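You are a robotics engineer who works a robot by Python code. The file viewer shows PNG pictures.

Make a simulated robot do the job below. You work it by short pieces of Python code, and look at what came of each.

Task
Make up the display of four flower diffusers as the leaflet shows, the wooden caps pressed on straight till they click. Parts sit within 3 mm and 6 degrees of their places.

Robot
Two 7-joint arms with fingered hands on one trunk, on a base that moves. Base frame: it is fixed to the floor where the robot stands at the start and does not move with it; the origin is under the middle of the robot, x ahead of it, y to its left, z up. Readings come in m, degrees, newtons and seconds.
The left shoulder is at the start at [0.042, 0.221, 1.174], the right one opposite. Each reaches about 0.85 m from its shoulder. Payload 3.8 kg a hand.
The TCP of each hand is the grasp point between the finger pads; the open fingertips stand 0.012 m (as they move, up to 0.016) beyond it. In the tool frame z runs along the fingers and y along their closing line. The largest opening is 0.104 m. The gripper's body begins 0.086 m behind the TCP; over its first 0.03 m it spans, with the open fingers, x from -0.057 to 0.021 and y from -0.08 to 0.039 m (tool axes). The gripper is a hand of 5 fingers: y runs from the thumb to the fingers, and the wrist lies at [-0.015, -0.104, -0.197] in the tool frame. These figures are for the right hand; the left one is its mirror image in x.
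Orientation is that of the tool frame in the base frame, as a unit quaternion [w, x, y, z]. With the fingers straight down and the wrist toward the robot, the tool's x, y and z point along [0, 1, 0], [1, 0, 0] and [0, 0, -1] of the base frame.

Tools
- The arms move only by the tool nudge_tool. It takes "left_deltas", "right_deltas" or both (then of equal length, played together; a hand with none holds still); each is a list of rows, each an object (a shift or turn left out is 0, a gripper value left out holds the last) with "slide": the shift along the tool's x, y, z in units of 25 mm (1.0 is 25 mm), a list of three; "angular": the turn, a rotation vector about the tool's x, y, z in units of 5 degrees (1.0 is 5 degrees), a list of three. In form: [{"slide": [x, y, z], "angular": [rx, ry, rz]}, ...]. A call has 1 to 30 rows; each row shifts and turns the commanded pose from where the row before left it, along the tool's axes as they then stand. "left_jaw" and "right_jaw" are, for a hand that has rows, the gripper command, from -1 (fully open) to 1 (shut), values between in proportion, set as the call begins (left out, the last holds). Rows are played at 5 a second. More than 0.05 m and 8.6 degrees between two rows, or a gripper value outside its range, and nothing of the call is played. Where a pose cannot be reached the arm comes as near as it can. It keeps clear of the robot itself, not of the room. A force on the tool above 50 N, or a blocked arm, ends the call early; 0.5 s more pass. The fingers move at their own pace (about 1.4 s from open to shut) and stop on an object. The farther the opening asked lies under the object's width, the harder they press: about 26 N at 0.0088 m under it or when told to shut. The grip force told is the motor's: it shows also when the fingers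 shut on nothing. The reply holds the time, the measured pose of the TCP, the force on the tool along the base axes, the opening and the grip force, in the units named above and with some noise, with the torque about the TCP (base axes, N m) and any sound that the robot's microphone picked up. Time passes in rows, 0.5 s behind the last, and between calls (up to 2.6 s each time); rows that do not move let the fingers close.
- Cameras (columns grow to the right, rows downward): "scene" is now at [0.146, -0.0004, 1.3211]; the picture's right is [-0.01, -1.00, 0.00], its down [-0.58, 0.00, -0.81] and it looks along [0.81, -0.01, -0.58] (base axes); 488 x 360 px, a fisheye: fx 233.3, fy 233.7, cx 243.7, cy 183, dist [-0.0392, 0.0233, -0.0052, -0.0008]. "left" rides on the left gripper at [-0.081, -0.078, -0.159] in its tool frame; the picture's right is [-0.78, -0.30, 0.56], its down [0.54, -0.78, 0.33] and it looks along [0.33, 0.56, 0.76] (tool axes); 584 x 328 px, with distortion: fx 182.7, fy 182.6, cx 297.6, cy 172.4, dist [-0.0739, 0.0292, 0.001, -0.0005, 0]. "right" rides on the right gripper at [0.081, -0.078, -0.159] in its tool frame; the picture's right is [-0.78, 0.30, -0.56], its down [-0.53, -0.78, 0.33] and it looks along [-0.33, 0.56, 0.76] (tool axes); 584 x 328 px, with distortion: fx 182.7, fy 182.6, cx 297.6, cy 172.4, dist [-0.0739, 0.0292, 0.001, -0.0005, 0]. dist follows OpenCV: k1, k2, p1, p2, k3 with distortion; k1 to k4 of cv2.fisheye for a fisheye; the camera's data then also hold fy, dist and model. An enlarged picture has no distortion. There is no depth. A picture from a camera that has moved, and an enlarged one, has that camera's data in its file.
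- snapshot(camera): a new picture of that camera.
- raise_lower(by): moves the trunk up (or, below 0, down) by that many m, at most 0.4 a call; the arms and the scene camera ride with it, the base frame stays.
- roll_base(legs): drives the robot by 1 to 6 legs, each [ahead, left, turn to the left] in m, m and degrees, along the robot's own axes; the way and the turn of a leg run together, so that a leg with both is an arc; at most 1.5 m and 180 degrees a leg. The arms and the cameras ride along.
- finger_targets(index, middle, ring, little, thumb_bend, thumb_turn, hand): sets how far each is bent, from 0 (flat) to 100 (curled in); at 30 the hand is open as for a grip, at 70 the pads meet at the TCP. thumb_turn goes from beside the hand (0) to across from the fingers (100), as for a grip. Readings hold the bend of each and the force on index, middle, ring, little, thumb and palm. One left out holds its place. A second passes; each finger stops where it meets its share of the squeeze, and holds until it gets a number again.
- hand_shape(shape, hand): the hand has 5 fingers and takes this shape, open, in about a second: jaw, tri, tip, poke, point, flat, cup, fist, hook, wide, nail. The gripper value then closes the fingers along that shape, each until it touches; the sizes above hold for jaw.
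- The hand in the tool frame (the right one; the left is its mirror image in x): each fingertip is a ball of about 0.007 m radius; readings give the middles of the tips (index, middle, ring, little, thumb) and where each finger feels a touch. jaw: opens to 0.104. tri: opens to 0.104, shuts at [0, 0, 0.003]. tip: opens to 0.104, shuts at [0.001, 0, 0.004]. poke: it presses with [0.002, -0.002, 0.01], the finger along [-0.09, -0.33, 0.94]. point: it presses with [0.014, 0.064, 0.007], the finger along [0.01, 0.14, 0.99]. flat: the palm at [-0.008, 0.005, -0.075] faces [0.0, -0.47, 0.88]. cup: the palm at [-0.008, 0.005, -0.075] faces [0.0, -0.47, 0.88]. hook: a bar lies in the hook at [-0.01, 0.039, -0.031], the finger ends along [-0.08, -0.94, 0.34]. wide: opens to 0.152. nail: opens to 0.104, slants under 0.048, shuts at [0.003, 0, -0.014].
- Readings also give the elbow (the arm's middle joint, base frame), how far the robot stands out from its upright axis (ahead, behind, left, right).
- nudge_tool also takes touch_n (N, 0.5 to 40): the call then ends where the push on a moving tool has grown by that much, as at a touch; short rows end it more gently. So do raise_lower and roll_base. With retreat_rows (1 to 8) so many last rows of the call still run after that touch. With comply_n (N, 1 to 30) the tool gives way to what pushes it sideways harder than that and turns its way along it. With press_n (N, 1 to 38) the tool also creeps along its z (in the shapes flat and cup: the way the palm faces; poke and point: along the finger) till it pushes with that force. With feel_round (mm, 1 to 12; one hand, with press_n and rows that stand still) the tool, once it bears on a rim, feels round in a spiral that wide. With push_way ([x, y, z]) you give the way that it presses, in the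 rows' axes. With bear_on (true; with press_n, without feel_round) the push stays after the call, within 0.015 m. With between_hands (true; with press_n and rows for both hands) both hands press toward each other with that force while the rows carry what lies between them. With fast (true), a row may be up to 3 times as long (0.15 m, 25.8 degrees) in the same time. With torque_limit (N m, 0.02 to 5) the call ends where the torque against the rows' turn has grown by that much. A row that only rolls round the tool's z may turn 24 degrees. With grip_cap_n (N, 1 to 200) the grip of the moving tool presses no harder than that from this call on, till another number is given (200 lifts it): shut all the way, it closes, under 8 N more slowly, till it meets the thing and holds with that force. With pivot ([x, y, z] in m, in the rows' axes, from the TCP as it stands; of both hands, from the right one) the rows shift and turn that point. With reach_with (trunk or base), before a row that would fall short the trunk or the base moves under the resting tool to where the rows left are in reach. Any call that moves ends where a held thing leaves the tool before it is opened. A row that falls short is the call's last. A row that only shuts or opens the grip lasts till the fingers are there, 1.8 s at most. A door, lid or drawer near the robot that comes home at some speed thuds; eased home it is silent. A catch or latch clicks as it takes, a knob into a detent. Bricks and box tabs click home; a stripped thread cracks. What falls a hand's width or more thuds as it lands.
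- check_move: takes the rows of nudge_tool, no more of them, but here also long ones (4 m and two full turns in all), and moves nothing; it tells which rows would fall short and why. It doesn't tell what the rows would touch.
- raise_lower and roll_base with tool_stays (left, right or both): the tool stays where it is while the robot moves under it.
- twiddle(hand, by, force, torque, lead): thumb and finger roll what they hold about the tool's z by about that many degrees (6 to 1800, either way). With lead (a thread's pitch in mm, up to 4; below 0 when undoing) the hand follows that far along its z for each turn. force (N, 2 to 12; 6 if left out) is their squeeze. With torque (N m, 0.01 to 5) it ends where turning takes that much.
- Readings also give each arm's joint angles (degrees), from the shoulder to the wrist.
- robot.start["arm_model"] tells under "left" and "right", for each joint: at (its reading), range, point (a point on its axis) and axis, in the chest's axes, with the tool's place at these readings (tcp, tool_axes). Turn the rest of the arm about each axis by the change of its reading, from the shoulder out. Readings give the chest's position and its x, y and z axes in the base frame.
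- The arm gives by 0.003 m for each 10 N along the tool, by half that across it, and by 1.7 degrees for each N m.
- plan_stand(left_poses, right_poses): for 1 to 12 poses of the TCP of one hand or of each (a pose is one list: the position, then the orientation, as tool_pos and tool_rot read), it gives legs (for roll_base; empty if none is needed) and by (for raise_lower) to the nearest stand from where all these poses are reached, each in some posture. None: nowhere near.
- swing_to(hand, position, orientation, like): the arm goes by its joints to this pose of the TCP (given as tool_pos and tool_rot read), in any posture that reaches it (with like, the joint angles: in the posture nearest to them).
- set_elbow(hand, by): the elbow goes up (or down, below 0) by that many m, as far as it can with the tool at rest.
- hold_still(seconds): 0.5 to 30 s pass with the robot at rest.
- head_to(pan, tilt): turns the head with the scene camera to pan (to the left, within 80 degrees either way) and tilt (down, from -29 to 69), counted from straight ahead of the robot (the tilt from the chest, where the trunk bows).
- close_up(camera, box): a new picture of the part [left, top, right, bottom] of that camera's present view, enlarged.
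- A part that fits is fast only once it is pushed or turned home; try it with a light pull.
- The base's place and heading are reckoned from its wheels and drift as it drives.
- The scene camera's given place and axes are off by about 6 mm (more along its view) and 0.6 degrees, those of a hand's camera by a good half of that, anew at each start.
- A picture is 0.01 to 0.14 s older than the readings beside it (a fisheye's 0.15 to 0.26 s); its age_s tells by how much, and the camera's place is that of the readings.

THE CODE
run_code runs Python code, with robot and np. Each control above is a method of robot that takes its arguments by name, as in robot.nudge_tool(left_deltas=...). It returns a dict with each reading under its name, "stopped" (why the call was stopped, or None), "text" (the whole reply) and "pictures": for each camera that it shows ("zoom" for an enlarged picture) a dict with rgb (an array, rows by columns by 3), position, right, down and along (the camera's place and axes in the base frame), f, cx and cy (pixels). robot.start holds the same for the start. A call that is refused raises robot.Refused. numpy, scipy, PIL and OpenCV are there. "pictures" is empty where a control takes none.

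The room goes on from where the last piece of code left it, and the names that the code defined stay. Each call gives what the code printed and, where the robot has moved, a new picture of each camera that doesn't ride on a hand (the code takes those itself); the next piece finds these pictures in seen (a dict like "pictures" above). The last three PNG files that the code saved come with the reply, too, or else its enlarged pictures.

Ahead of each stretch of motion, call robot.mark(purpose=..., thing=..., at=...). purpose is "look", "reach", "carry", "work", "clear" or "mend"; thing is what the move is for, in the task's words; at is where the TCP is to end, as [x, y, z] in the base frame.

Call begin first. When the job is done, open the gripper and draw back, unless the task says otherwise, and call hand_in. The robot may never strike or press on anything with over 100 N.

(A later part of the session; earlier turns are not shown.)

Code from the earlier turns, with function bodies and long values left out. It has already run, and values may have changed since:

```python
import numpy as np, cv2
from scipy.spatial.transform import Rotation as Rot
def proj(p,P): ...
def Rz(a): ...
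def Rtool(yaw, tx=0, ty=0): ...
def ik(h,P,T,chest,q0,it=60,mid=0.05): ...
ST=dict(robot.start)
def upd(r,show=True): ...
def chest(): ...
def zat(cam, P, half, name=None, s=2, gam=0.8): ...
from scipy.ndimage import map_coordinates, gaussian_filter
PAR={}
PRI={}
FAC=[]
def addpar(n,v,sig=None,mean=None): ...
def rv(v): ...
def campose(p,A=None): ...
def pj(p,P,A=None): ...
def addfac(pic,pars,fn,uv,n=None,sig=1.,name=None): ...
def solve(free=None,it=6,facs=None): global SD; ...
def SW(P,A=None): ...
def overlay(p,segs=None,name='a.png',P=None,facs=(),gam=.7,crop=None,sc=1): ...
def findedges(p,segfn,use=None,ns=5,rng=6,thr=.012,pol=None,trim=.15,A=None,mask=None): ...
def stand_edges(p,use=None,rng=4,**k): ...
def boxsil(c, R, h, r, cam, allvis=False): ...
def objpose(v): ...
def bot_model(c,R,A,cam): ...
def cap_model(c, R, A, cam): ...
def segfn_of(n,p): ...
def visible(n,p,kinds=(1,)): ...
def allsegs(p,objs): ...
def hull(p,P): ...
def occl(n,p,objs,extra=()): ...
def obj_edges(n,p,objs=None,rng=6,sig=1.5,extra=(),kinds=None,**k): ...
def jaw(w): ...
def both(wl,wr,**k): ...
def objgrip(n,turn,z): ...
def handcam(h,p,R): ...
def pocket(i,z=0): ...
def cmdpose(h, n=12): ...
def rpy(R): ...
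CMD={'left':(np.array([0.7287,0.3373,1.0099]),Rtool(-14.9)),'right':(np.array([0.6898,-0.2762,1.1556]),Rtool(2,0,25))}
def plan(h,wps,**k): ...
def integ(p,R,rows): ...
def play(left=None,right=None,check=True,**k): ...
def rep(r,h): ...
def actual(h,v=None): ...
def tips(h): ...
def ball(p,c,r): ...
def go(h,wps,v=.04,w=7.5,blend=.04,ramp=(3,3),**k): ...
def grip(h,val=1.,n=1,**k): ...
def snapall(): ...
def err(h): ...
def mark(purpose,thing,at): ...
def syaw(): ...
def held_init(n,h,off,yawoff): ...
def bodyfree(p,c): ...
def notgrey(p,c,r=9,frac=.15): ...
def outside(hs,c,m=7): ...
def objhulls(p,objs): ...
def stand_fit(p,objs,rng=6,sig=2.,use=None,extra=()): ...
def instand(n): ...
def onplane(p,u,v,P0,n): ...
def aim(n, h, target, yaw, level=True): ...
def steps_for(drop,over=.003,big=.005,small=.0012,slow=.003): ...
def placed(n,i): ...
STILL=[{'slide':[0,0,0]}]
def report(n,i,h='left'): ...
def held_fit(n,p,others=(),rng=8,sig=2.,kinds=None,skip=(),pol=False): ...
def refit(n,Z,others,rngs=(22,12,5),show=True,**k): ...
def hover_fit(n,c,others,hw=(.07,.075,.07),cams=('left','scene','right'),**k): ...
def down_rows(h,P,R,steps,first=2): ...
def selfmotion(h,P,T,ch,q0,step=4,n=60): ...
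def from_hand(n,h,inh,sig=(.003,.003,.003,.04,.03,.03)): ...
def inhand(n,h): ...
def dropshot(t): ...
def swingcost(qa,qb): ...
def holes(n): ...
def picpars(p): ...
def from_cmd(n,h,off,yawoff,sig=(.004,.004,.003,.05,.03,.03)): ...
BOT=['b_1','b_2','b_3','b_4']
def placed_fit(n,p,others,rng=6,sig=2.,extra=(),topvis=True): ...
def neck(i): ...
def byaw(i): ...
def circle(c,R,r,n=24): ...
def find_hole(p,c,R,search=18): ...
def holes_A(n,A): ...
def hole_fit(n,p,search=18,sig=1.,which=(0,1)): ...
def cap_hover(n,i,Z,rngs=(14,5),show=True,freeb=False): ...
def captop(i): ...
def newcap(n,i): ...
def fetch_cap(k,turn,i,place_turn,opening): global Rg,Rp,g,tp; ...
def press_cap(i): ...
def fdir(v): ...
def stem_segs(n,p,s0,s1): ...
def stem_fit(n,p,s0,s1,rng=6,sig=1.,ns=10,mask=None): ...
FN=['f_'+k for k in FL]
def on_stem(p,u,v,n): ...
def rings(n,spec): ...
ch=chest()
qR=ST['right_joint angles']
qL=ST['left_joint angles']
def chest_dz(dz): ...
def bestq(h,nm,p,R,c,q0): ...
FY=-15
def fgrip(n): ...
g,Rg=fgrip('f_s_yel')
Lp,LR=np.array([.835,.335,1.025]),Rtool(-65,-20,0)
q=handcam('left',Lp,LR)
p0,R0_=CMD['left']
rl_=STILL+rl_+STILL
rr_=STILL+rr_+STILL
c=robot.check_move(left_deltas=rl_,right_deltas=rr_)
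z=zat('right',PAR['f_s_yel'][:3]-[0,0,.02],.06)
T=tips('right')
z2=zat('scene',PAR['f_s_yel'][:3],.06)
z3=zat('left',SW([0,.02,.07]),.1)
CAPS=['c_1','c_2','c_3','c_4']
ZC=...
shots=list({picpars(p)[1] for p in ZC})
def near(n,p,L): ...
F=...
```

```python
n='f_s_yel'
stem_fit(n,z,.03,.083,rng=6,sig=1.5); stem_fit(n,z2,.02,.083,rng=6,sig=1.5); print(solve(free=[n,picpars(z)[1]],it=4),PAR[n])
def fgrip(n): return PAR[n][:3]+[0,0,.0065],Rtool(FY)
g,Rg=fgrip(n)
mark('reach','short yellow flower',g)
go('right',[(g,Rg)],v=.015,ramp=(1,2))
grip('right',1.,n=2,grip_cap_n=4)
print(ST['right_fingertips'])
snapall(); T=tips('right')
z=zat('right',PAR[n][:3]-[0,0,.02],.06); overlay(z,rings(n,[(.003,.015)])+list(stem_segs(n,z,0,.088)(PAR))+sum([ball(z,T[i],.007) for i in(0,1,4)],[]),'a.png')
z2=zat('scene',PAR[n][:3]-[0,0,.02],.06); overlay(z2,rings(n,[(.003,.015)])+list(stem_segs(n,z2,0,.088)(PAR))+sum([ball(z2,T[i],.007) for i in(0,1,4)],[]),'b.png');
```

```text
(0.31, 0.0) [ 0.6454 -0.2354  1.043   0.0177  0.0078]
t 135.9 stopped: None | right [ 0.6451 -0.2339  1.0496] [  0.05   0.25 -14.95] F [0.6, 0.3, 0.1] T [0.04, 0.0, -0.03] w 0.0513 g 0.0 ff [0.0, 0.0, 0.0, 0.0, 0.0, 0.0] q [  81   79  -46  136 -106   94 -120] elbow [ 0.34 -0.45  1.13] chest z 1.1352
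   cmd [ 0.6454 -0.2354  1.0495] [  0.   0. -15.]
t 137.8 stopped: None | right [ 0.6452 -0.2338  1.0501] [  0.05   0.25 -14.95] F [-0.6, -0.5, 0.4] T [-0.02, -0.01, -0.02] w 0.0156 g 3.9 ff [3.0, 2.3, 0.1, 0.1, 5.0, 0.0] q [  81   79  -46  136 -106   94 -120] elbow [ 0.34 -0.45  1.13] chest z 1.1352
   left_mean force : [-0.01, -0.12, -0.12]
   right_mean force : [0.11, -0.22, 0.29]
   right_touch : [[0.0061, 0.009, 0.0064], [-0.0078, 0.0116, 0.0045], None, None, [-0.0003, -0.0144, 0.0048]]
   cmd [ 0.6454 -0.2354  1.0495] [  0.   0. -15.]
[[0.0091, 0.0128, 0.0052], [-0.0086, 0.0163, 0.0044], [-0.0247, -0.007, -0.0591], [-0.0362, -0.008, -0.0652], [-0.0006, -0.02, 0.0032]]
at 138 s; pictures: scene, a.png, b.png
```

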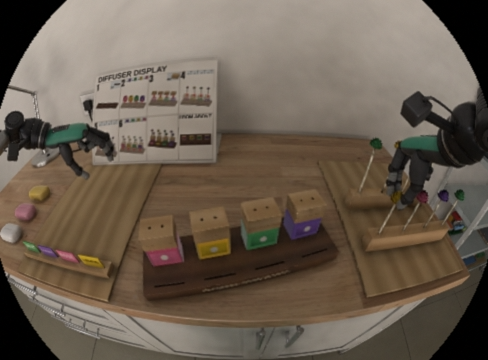

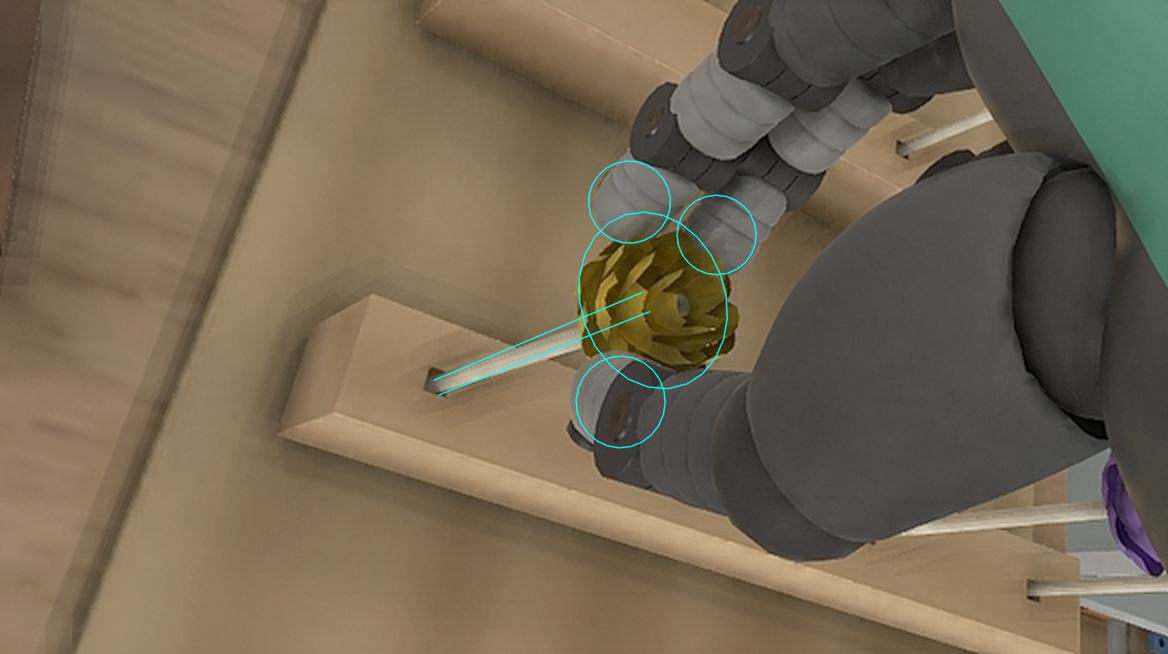

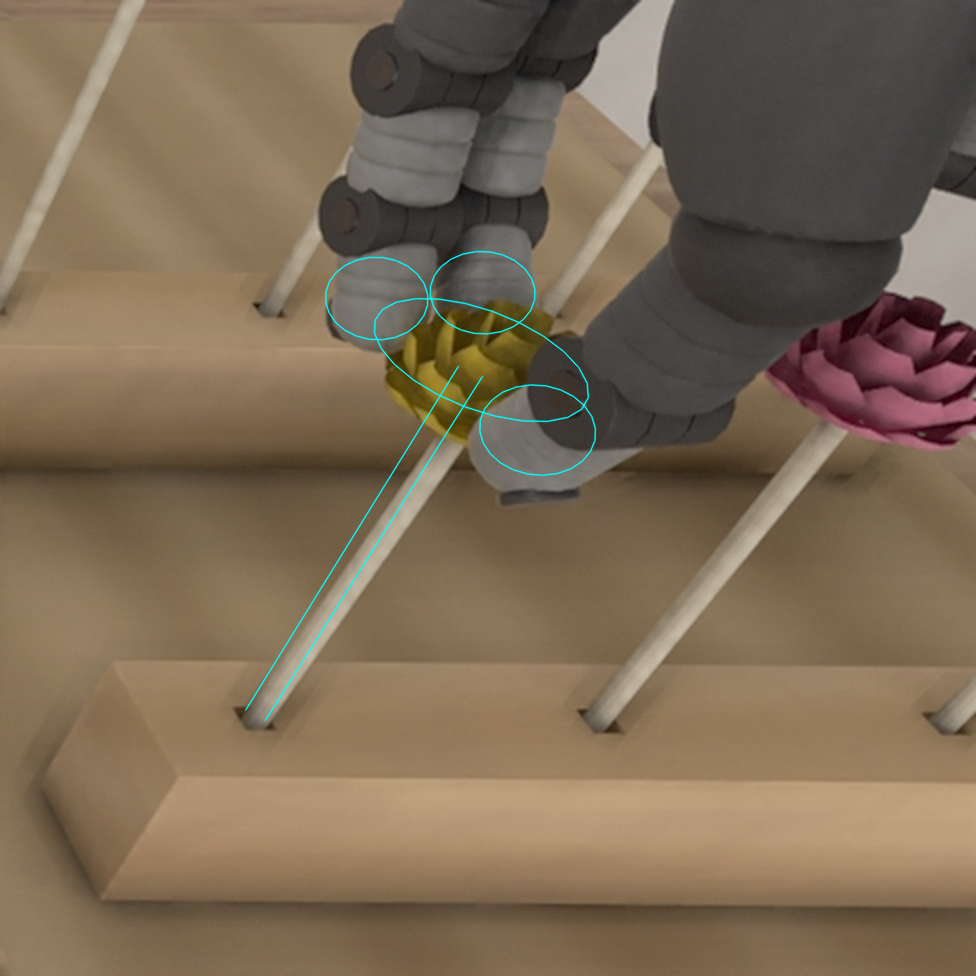

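```python
def regrab(n,Z,s0=.025,s1=.083):
    m=n+'_g'; addpar(m,PAR[n],[.004,.004,1e-6,.04,.04])
    for rng in(20,9,4):
        F=[stem_fit(m,p,s0,s1,rng=rng,sig=1.5,mask=lambda c,p=p:True) for p in Z]; q=solve(free=[m],it=4)
    print(q,[0 if f is None else len(f['uv']) for f in F],PAR[m][:3],np.degrees(PAR[m][3:]),'sd',np.degrees(SD[m][3:])); return m
m=regrab(n,[z,z2],.03)
def hole_of(i,side): H=holes(CAPS[i]); return H[np.argmax(H[:,1])] if side=='L' else H[np.argmin(H[:,1])]
def upright(d):
    ax=np.cross(d,[0,0,1.]); s=np.linalg.norm(ax); return rv(ax/max(s,1e-12)*np.arcsin(s))
def flower_cmd(m,L,target,turn=0):
    # command that puts the reed's tip (L below the reference point) at target, upright
    p,R=CMD['right']; d=fdir(PAR[m]); tip=PAR[m][:3]-d*L; D=Rz(turn)@upright(d); return target+D@(p-tip),D@R
LS=.129
tp,Rp=flower_cmd(m,LS,hole_of(1,'R')+[0,0,.008]); p0,R0_=CMD['right']; d=fdir(PAR[m]); print(tp,rpy(Rp))
rows=plan('right',[(p0+d*(tp[2]+.012-p0[2]),R0_,.05),(tp+[0,0,.012],Rp,.03),(tp,Rp)],v=.035,ramp=(5,4))+STILL*2
mark('carry','short yellow flower',tp-[0,0,.09])
play(right=rows)
snapall()
def stem_views(i,side,h=.02): 
    c=hole_of(i,side)+[0,0,h]; return [zat(cm,c,w) for cm,w in(('right',.04),('scene',.045),('left',.035))]
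addpar('f_h',list(hole_of(1,'R')+[0,0,.008+LS])+[0,0],[.006,.006,1e-6,.04,.04])
Z=stem_views(1,'R')
for p,nm in zip(Z,('a.png','b.png','c.png')): overlay(p,list(stem_segs('f_h',p,0,LS)(PAR)),nm,P=holes('c_2'))
```

```text
(0.78, 0.0) [20, 20] [ 0.646  -0.2412  1.043 ] [-1.1231  0.8458] sd [0.8638 1.3019]
[0.6776 0.0714 1.1501] [  0.53   1.3  -14.99]
t 141.7 stopped: None | right [0.6771 0.0715 1.1516] [  0.59   1.14 -14.79] F [1.0, 0.6, -0.8] T [0.0, 0.01, 0.0] w 0.0154 g 4.1 ff [2.6, 2.3, 0.0, 0.0, 4.8, 0.0] q [134  17 -84 102 -90 100 -87] elbow [ 0.52 -0.24  1.29] chest z 1.1318
   left_mean force : [-0.2, 0.04, -0.21]
   right_mean force : [0.18, 0.11, -0.28]
   right_touch : [[0.007, 0.0093, 0.0067], [-0.0082, 0.0105, 0.0046], None, None, [-0.0008, -0.0137, 0.0038]]
   cmd [0.6776 0.0714 1.1501] [  0.53   1.3  -14.99]
at 142 s; pictures: scene, a.png, b.png, c.png
```

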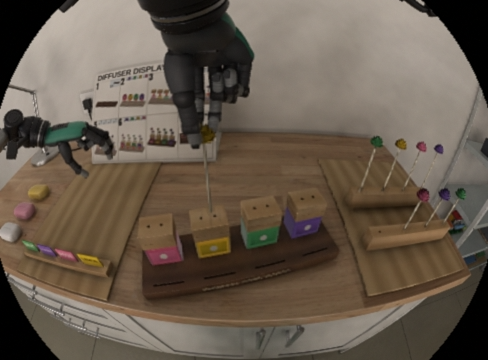

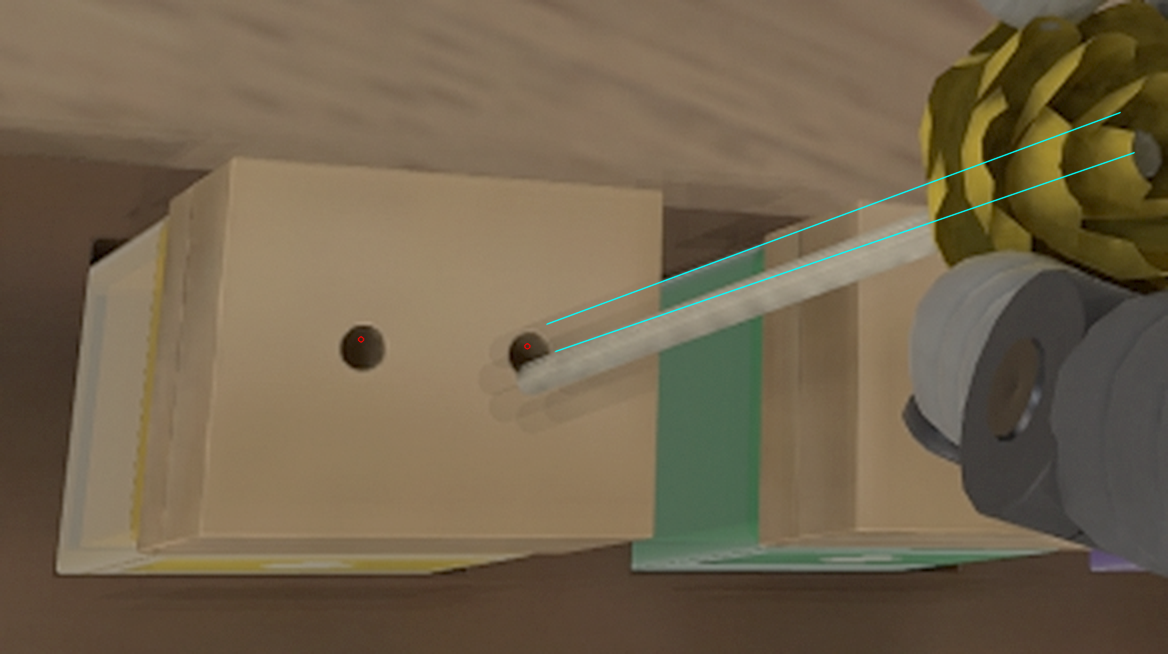

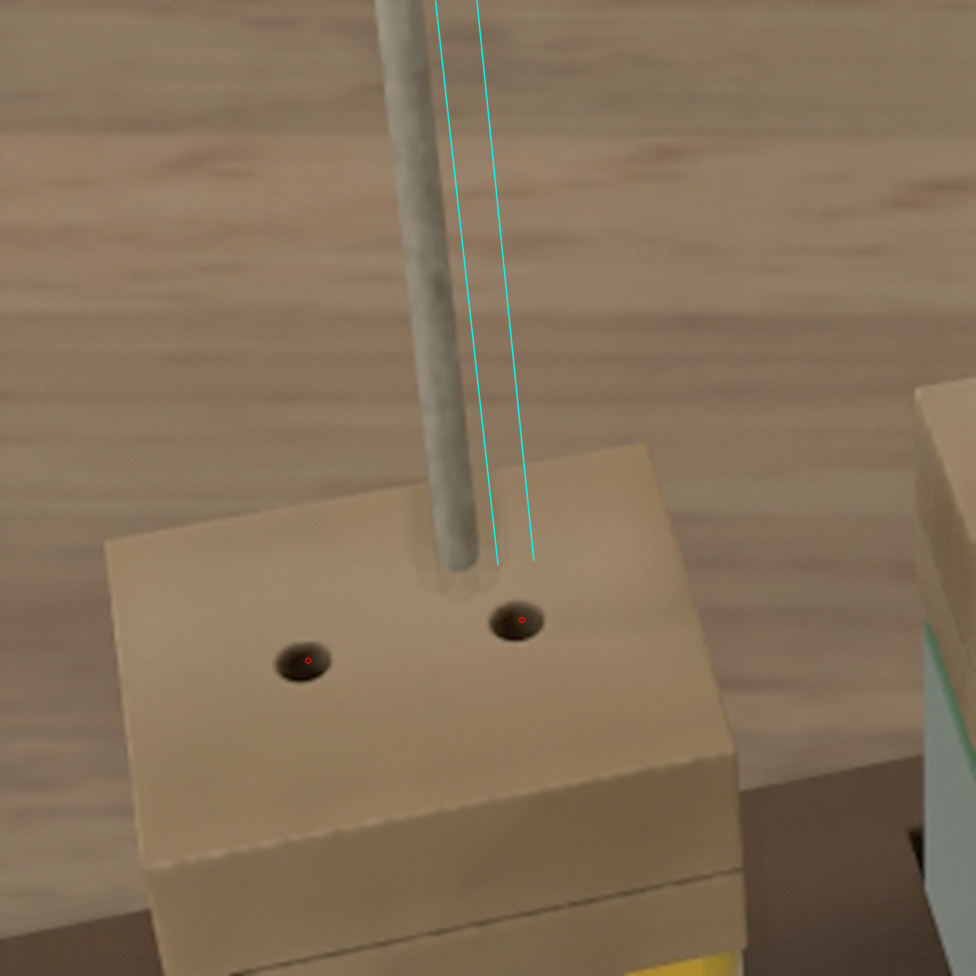

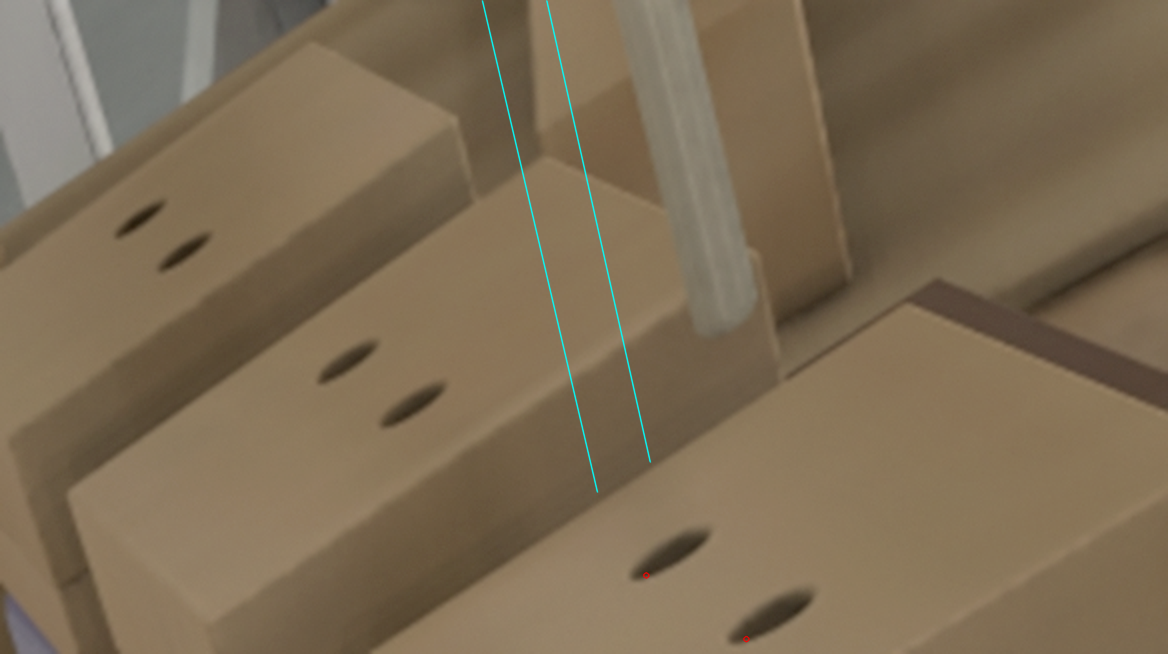

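```python
def stem_seek(n,p,s0,s1,wid=.012):
    # coarse search for the reed: best straight ridge near the predicted line
    v=PAR[n]; d=fdir(v); H,W=p['rgb'].shape[:2]; ss=np.linspace(s0,s1,60); P=v[:3]-np.outer(ss,d); uv=pj(p,P)
    ok=np.array([5<a[0]<W-5 and 5<a[1]<H-5 and bodyfree(p,a) for a in uv]); 
    if ok.sum()<6: return None
    ss,uv=ss[ok],uv[ok]; e=uv[-1]-uv[0]; e/=np.linalg.norm(e); nn=np.array([-e[1],e[0]])
    S=stem_segs(n,p,s0,s1)(PAR); t=((ss-s0)/(s1-s0))[:,None]; w=np.abs((pj(p,S[0,0]*(1-t)+S[0,1]*t)-pj(p,S[1,0]*(1-t)+S[1,1]*t))@nn)
    im=p['rgb'].astype(np.float32); G=gaussian_filter(im[...,2]+.5*im[...,1]-.75*im[...,0],1.5)
    K=int(wid/.0035*12); o=np.arange(-K-14,K+15)/12.
    X=uv[:,None,:]+(o[None,:,None]*w[:,None,None])*nn; V=map_coordinates(G,[X[...,1],X[...,0]],order=1,mode='nearest')
    cs=np.cumsum(np.pad(V,((0,0),(1,0))),1); idx=np.arange(14,14+2*K+1); mean=lambda a,b:(cs[:,idx+b+1]-cs[:,idx+a])/(b-a+1)
    Rr=np.clip(mean(-4,4)-np.maximum(mean(-13,-8),mean(8,13)),-5,15); tt=np.linspace(0,1,len(ss)); best=(-1e9,)
    for a in range(2*K+1):
        bs=np.arange(max(0,a-20),min(2*K,a+20)+1); J=np.rint(a+(bs[:,None]-a)*tt).astype(int); sc=Rr[np.arange(len(ss)),J].mean(1); k=sc.argmax()
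        if sc[k]>best[0]: best=(sc[k],a,bs[k])
    U=uv[[0,-1]]+nn*((np.array(best[1:])-K)/12*w[[0,-1]])[:,None]; e2=U[1]-U[0]; e2/=np.linalg.norm(e2); s2=ss[[0,-1]]
    FAC[:]=[f for f in FAC if not(f.get('pic') is p and f['name']==n+'stem')]
    f=addfac(p,[n],lambda A:A[n][:3]-np.outer(s2,fdir(A[n])),U,np.array([[-e2[1],e2[0]]]*2),sig=3.,name=n+'stem'); f['score']=round(float(best[0]),1); return f
def tip_len(n,p,L,span=.015):
    v=PAR[n]; d=fdir(v); cam=campose(p)[0]; u=cam-(v[:3]-d*L); u-=d*(u@d); u*=PAR['fdim'][0]/np.linalg.norm(u)
    ss=np.arange(L-span,L+span,.0002); uv=pj(p,v[:3]-np.outer(ss,d)+u); im=p['rgb'].astype(np.float32); H,W=im.shape[:2]
    ok=(uv[:,0]>2)&(uv[:,0]<W-3)&(uv[:,1]>2)&(uv[:,1]<H-3); ss,uv=ss[ok],uv[ok]
    if len(ss)<30: return np.nan
    G=gaussian_filter(im[...,2]+.5*im[...,1]-.75*im[...,0],2); V=map_coordinates(G,[uv[:,1],uv[:,0]],order=1)
    sc=[V[k-8:k].mean()-V[k:k+8].mean() for k in range(8,len(V)-8)]; return float(ss[8+int(np.argmax(sc))])
def register(Z,i,first=40):
    shots=list({picpars(p)[1] for p in Z})
    for search in(first,10):
        F=[[hole_fit(n,p,search=search,sig=1.) for n in CAPS] for p in Z]; solve(free=shots,it=4)
    F2=[[held_fit(CAPS[i],p,near(CAPS[i],p,CAPS),rng=5,sig=3,kinds=(1,))] for p in Z]; q=solve(free=shots,it=4)
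    print('reg',q,[sum(len(f['uv']) for f in ff if f) for ff in F],[sum(len(f['uv']) for f in ff if f) for ff in F2],[np.round(PAR[s][3:]*1000,1) for s in shots])
    return shots
def reed_fit(n,Z,i,side,L,wid=.012,show=True,s_lo=None,extra=()):
    shots=register(Z,i); ZZ=list(Z)+list(extra); hole=hole_of(i,side)
    s1=min(L-.008,PAR[n][2]-hole[2]-.004) if s_lo is None else s_lo
    F=[stem_seek(n,p,.04,s1,wid) for p in ZZ]; solve(free=[n],it=6); print('seek',[f and f['score'] for f in F])
    Ls=[tip_len(n,p,L) for p in Z]; s1=min(np.nanmedian(Ls)-.002,PAR[n][2]-hole[2]-.003) if s_lo is None else s_lo
    for rng in(9,4):
        F=[stem_fit(n,p,.04,s1,rng=rng,sig=1.5,ns=14) for p in ZZ]; q=solve(free=[n]+shots,it=5)
    Ls=[tip_len(n,p,L) for p in Z]; Lm=float(np.nanmedian(Ls)); d=fdir(PAR[n]); tip=PAR[n][:3]-d*Lm; at=PAR[n][:3]-d*(PAR[n][2]-hole[2])/d[2]
    print(q,[0 if f is None else len(f['uv']) for f in F],'L',np.round(Ls,4),'tip-hole mm',(tip-hole)*1000,'line at cap',(at-hole)[:2]*1000,'lean',np.degrees(PAR[n][3:]),'sd',np.degrees(SD[n][3:]))
    if show:
        for p,f,nm in zip(Z,F,('a.png','b.png','c.png')): overlay(p,list(stem_segs(n,p,0.02,Lm)(PAR)),nm,P=np.concatenate([holes(c) for c in CAPS]),facs=[f])
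    return Lm
ZX=[zat('scene',hole_of(1,'R')+[0,0,.07],.05)]
Lm=reed_fit('f_h',Z,1,'R',LS,extra=ZX)
```

```text
reg (0.2, 0.013) [2, 2, 5] [30, 20, 9] [array([ 1.7,  0.2, -0.8]), array([-0. , -0.3,  0.2]), array([0.8, 0.4, 0.2])]
seek [13.1, 15.0, 14.9, 15.0]
(0.26, 0.007) [26, 16, 4, 18] L [0.1218 0.1216 0.1214] tip-hole mm [-5.5502  4.572  15.4197] line at cap [-5.8113  4.6669] lean [ 0.9702 -0.3527] sd [0.1195 0.0813]
at 142 s; pictures: a.png, b.png, c.png
```

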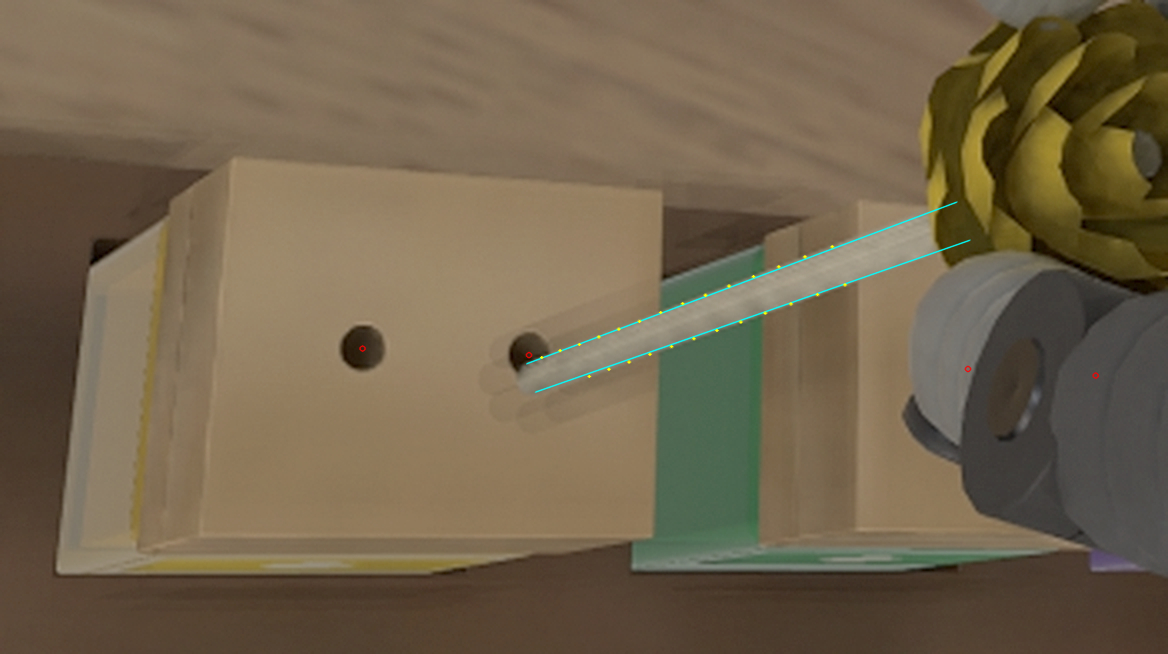

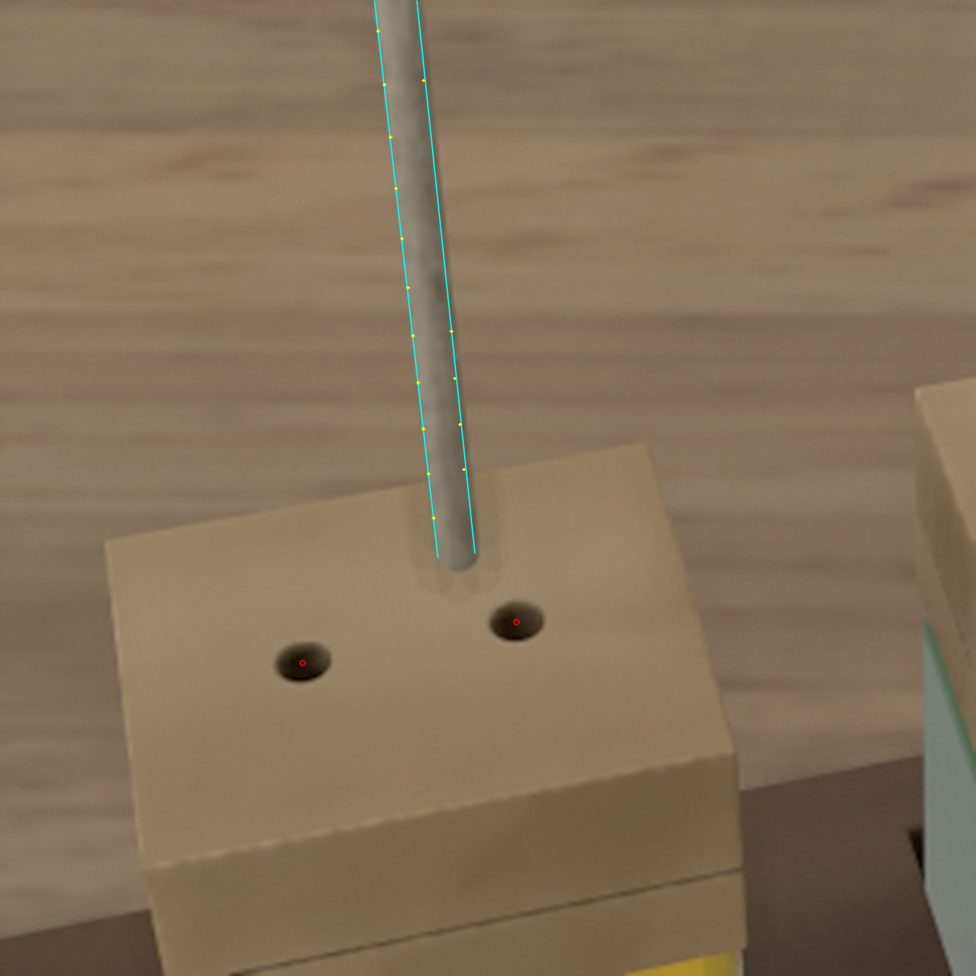

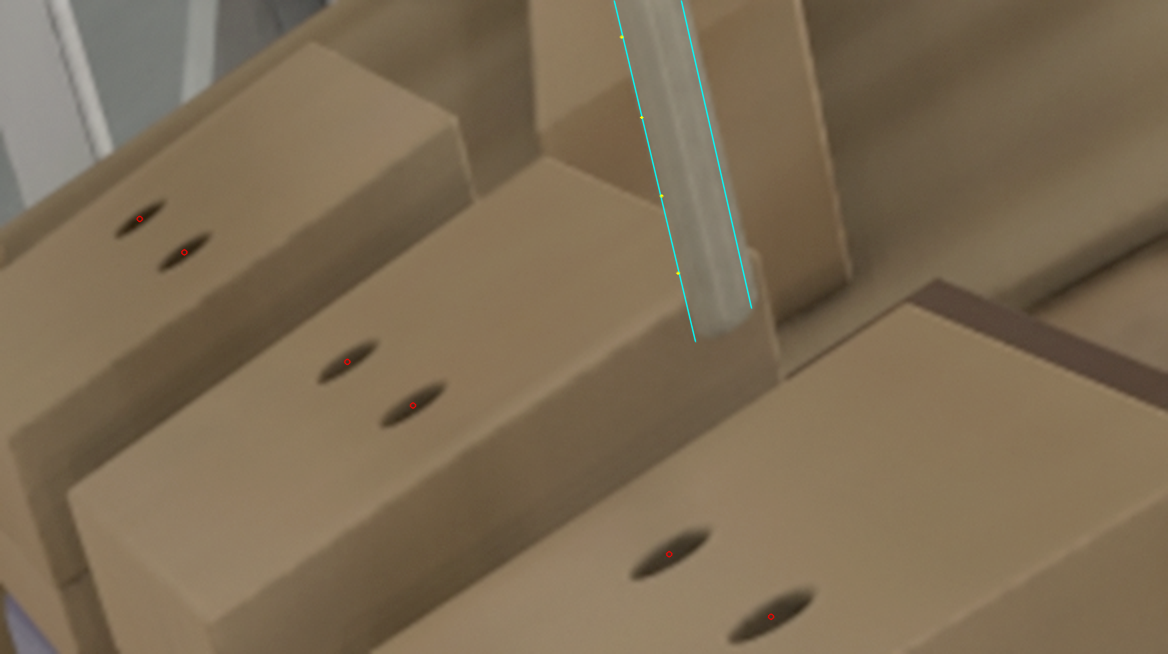

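```python
def stem_fit(n,p,s0,s1,rng=6,sig=1.,ns=10,mask=None):
    if 'chroma' not in p:
        im=cv2.GaussianBlur(p['rgb'].astype(np.float32),(0,0),.8); c=np.clip(im[...,2]/(im[...,0]+3),0,1.05)*255; p['chroma']=dict(p,rgb=np.dstack([c]*3)); p['chroma'].pop('lg',None)
    sf=stem_segs(n,p,s0,s1); S=sf(PAR); cen=pj(p,S.reshape(-1,3).mean(0))[0]
    def polf(i):
        a,b=pj(p,S[i]); e=b-a; return 1 if np.array([-e[1],e[0]])@(cen-a)>0 else -1
    FAC[:]=[f for f in FAC if not(f.get('pic') is p and f['name']==n+'stem')]
    I,T,U,N=findedges(p['chroma'],sf,rng=rng,ns=ns,pol=polf,trim=0.,thr=.009,mask=lambda c:bodyfree(p,c) and (mask is None or mask(c)))
    ok=np.array([((T==t)&(I!=i)).any() for i,t in zip(I,T)],bool)
    if ok.sum()<2: return None
    I,T,U,N=I[ok],T[ok],U[ok],N[ok]
    def fn(A): S=sf(A); return S[I,0]*(1-T[:,None])+S[I,1]*T[:,None]
    return addfac(p,[n,'fdim'],fn,U,N,sig,n+'stem')
FAC[:]=[f for f in FAC if not('fdim' in f['pars'] and 'f_h' not in f['pars'])]
for k in FN: PRI[k]=(PAR[k].copy(),np.array([.0008,.0008,1e-6,.008,.008]))
FAC[:]=[f for f in FAC if not any(k in f['pars'] for k in FN)]
for rng in(10,5):
    F=[stem_fit('f_h',p,.04,.119,rng=rng,sig=1.5,ns=24) for p in Z+ZX]; print(solve(free=['f_h','fdim'],it=4),PAR['fdim']*1000)
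def reed_fit(n,Z,i,side,L,wid=.012,show=True,extra=()):
    shots=register(Z,i); ZZ=list(Z)+list(extra); hole=hole_of(i,side)
    s1=min(L-.005,PAR[n][2]-hole[2]-.004)
    F=[stem_seek(n,p,.04,s1,wid) for p in ZZ]; solve(free=[n],it=6); print('seek',[f and f['score'] for f in F])
    Ls=[tip_len(n,p,L,.01) for p in Z]; s1=min(np.nanmedian(Ls)-.001,PAR[n][2]-hole[2]-.003)
    for rng in(10,5):
        F=[stem_fit(n,p,.04,s1,rng=rng,sig=1.5,ns=24) for p in ZZ]; q=solve(free=[n]+shots,it=5)
    Ls=[tip_len(n,p,L,.01) for p in Z]; Lm=float(np.nanmedian(Ls)); d=fdir(PAR[n]); tip=PAR[n][:3]-d*Lm; at=PAR[n][:3]-d*(PAR[n][2]-hole[2])/d[2]
    print(q,[0 if f is None else len(f['uv']) for f in F],'L',np.round(Ls,4),'tip-hole mm',(tip-hole)*1000,'line at cap',(at-hole)[:2]*1000,'lean',np.degrees(PAR[n][3:]),'sd',np.degrees(SD[n][3:]))
    if show:
        for p,f,nm in zip(Z,F,('a.png','b.png','c.png')): overlay(p,list(stem_segs(n,p,0.02,Lm)(PAR)),nm,P=np.concatenate([holes(c) for c in CAPS]),facs=[f])
    return Lm
Lm=reed_fit('f_h',Z,1,'R',.1215,extra=ZX)
print([f['area'] for f in FAC if f.get('pic') in Z and 'area' in f] if False else [f['area'] for f in FAC if any(f.get('pic') is p for p in Z) and 'area' in f])
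```

```text
(0.59, 0.0) [1.8584]
(0.58, 0.0) [1.8568]
reg (0.41, 0.005) [2, 2, 5] [30, 20, 9] [array([ 1.6,  0. , -0.9]), array([-0.1, -0.3,  0.2]), array([1. , 0.4, 0. ])]
seek [13.0, 14.9, 15.0, 15.0]
(0.39, 0.005) [30, 36, 12, 48] L [0.1213 0.1213 0.1215] tip-hole mm [-5.7812  4.5349 15.7275] line at cap [-6.1003  4.6362] lean [ 1.1624 -0.3693] sd [0.0961 0.0666]
[[np.float64(1.17), np.float64(0.88)], [np.float64(1.12), np.float64(1.14)], [np.float64(1.01)], [np.float64(1.0), np.float64(0.99)], [np.float64(1.07), np.float64(1.05)]]
at 142 s; pictures: a.png, b.png, c.png
```

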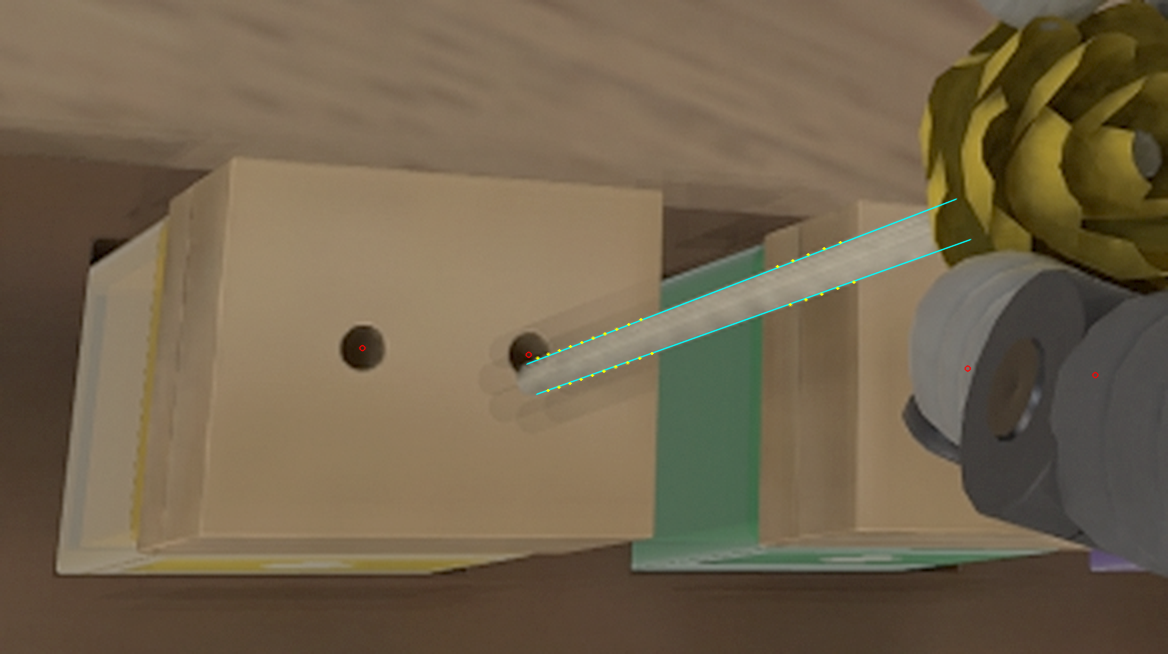

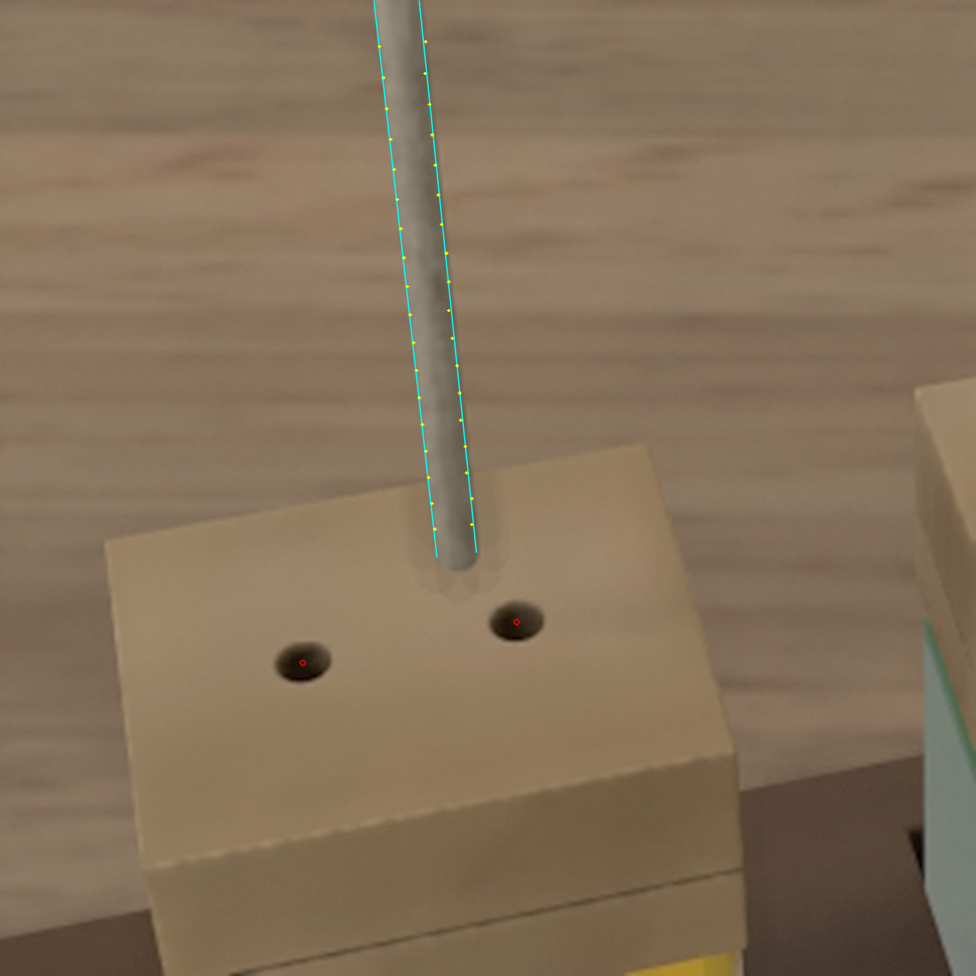

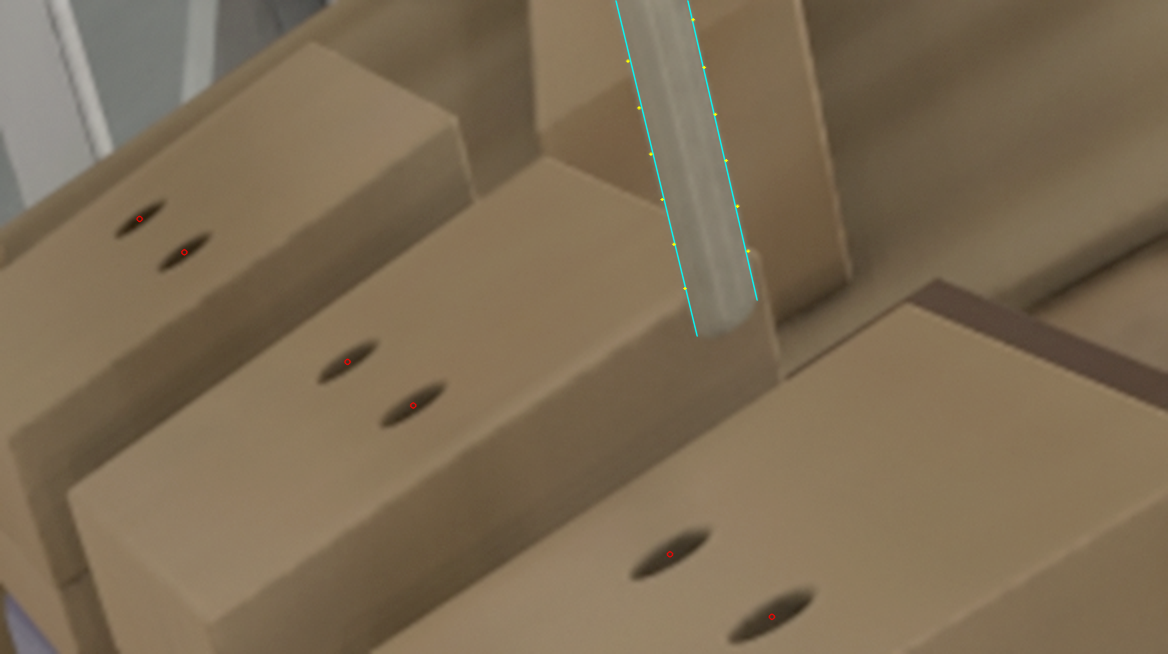

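```python
NF=[0]
def newreed(tip,L,lean=(0,0),sig=.003):
    NF[0]+=1; n='f_h%d'%NF[0]; d=np.array([lean[0],lean[1],1.]); d/=np.linalg.norm(d); addpar(n,list(tip+d*L)+list(lean),[sig,sig,1e-6,.03,.03]); return n
def forget(t): dropshot(t)
def look_reed(i,side,tip,L,wid=.005,show=True,lean=(0,0)):
    snapall(); n=newreed(tip,L,lean); Z=stem_views(i,side,.012); X=[zat('scene',hole_of(i,side)+[0,0,.065],.05)]
    Lm=reed_fit(n,Z,i,side,L,wid=wid,show=show,extra=X); forget(ST['time']); return n,Lm
def approach(n,L,i,side,h=.003,nrows=None):
    tgt=hole_of(i,side)+[0,0,h]; P,R=flower_cmd(n,L,tgt); p0,R0_=CMD['right']
    k=nrows or int(np.clip(np.ceil(np.linalg.norm(P-p0)/.005)+1,2,6))
    play(right=plan('right',[(P,R)],n=k,ramp=(1,2))+STILL*2,check=False); return tgt
forget(ST['time'])
tgt=approach('f_h',Lm,1,'R')
n,Lm=look_reed(1,'R',tgt,Lm)
```

```text
t 143.0 stopped: None | right [0.6806 0.0675 1.1385] [  0.21   0.27 -14.79] F [0.0, -0.4, -0.9] T [0.0, 0.02, -0.04] w 0.0154 g 4.1 ff [2.6, 2.4, 0.0, 0.0, 4.7, 0.0] q [133  18 -85 104 -92 100 -86] elbow [ 0.52 -0.24  1.29] chest z 1.1318
   left_mean force : [-0.28, -0.24, -0.23]
   right_mean force : [0.46, -0.05, -0.29]
   right_touch : [[0.0063, 0.009, 0.0056], [-0.0088, 0.0105, 0.0055], None, None, [-0.0014, -0.0139, 0.0044]]
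   cmd [0.6808 0.0677 1.1374] [  0.47   0.09 -14.99]
reg (0.24, 0.013) [2, 1, 5] [29, 25, 9] [array([ 0.3, -0.5, -0.1]), array([ 1.7,  0.2, -0.9]), array([ 0. , -0. ,  0.2])]
seek [13.3, 14.8, 15.0, 14.6]
(0.37, 0.005) [32, 38, 8, 48] L [0.1217 0.1219 0.1225] tip-hole mm [-0.8323 -0.544   2.4022] line at cap [-0.8443 -0.5522] lean [0.2867 0.1964] sd [0.098  0.0664]
at 143 s; pictures: scene, a.png, b.png, c.png
```

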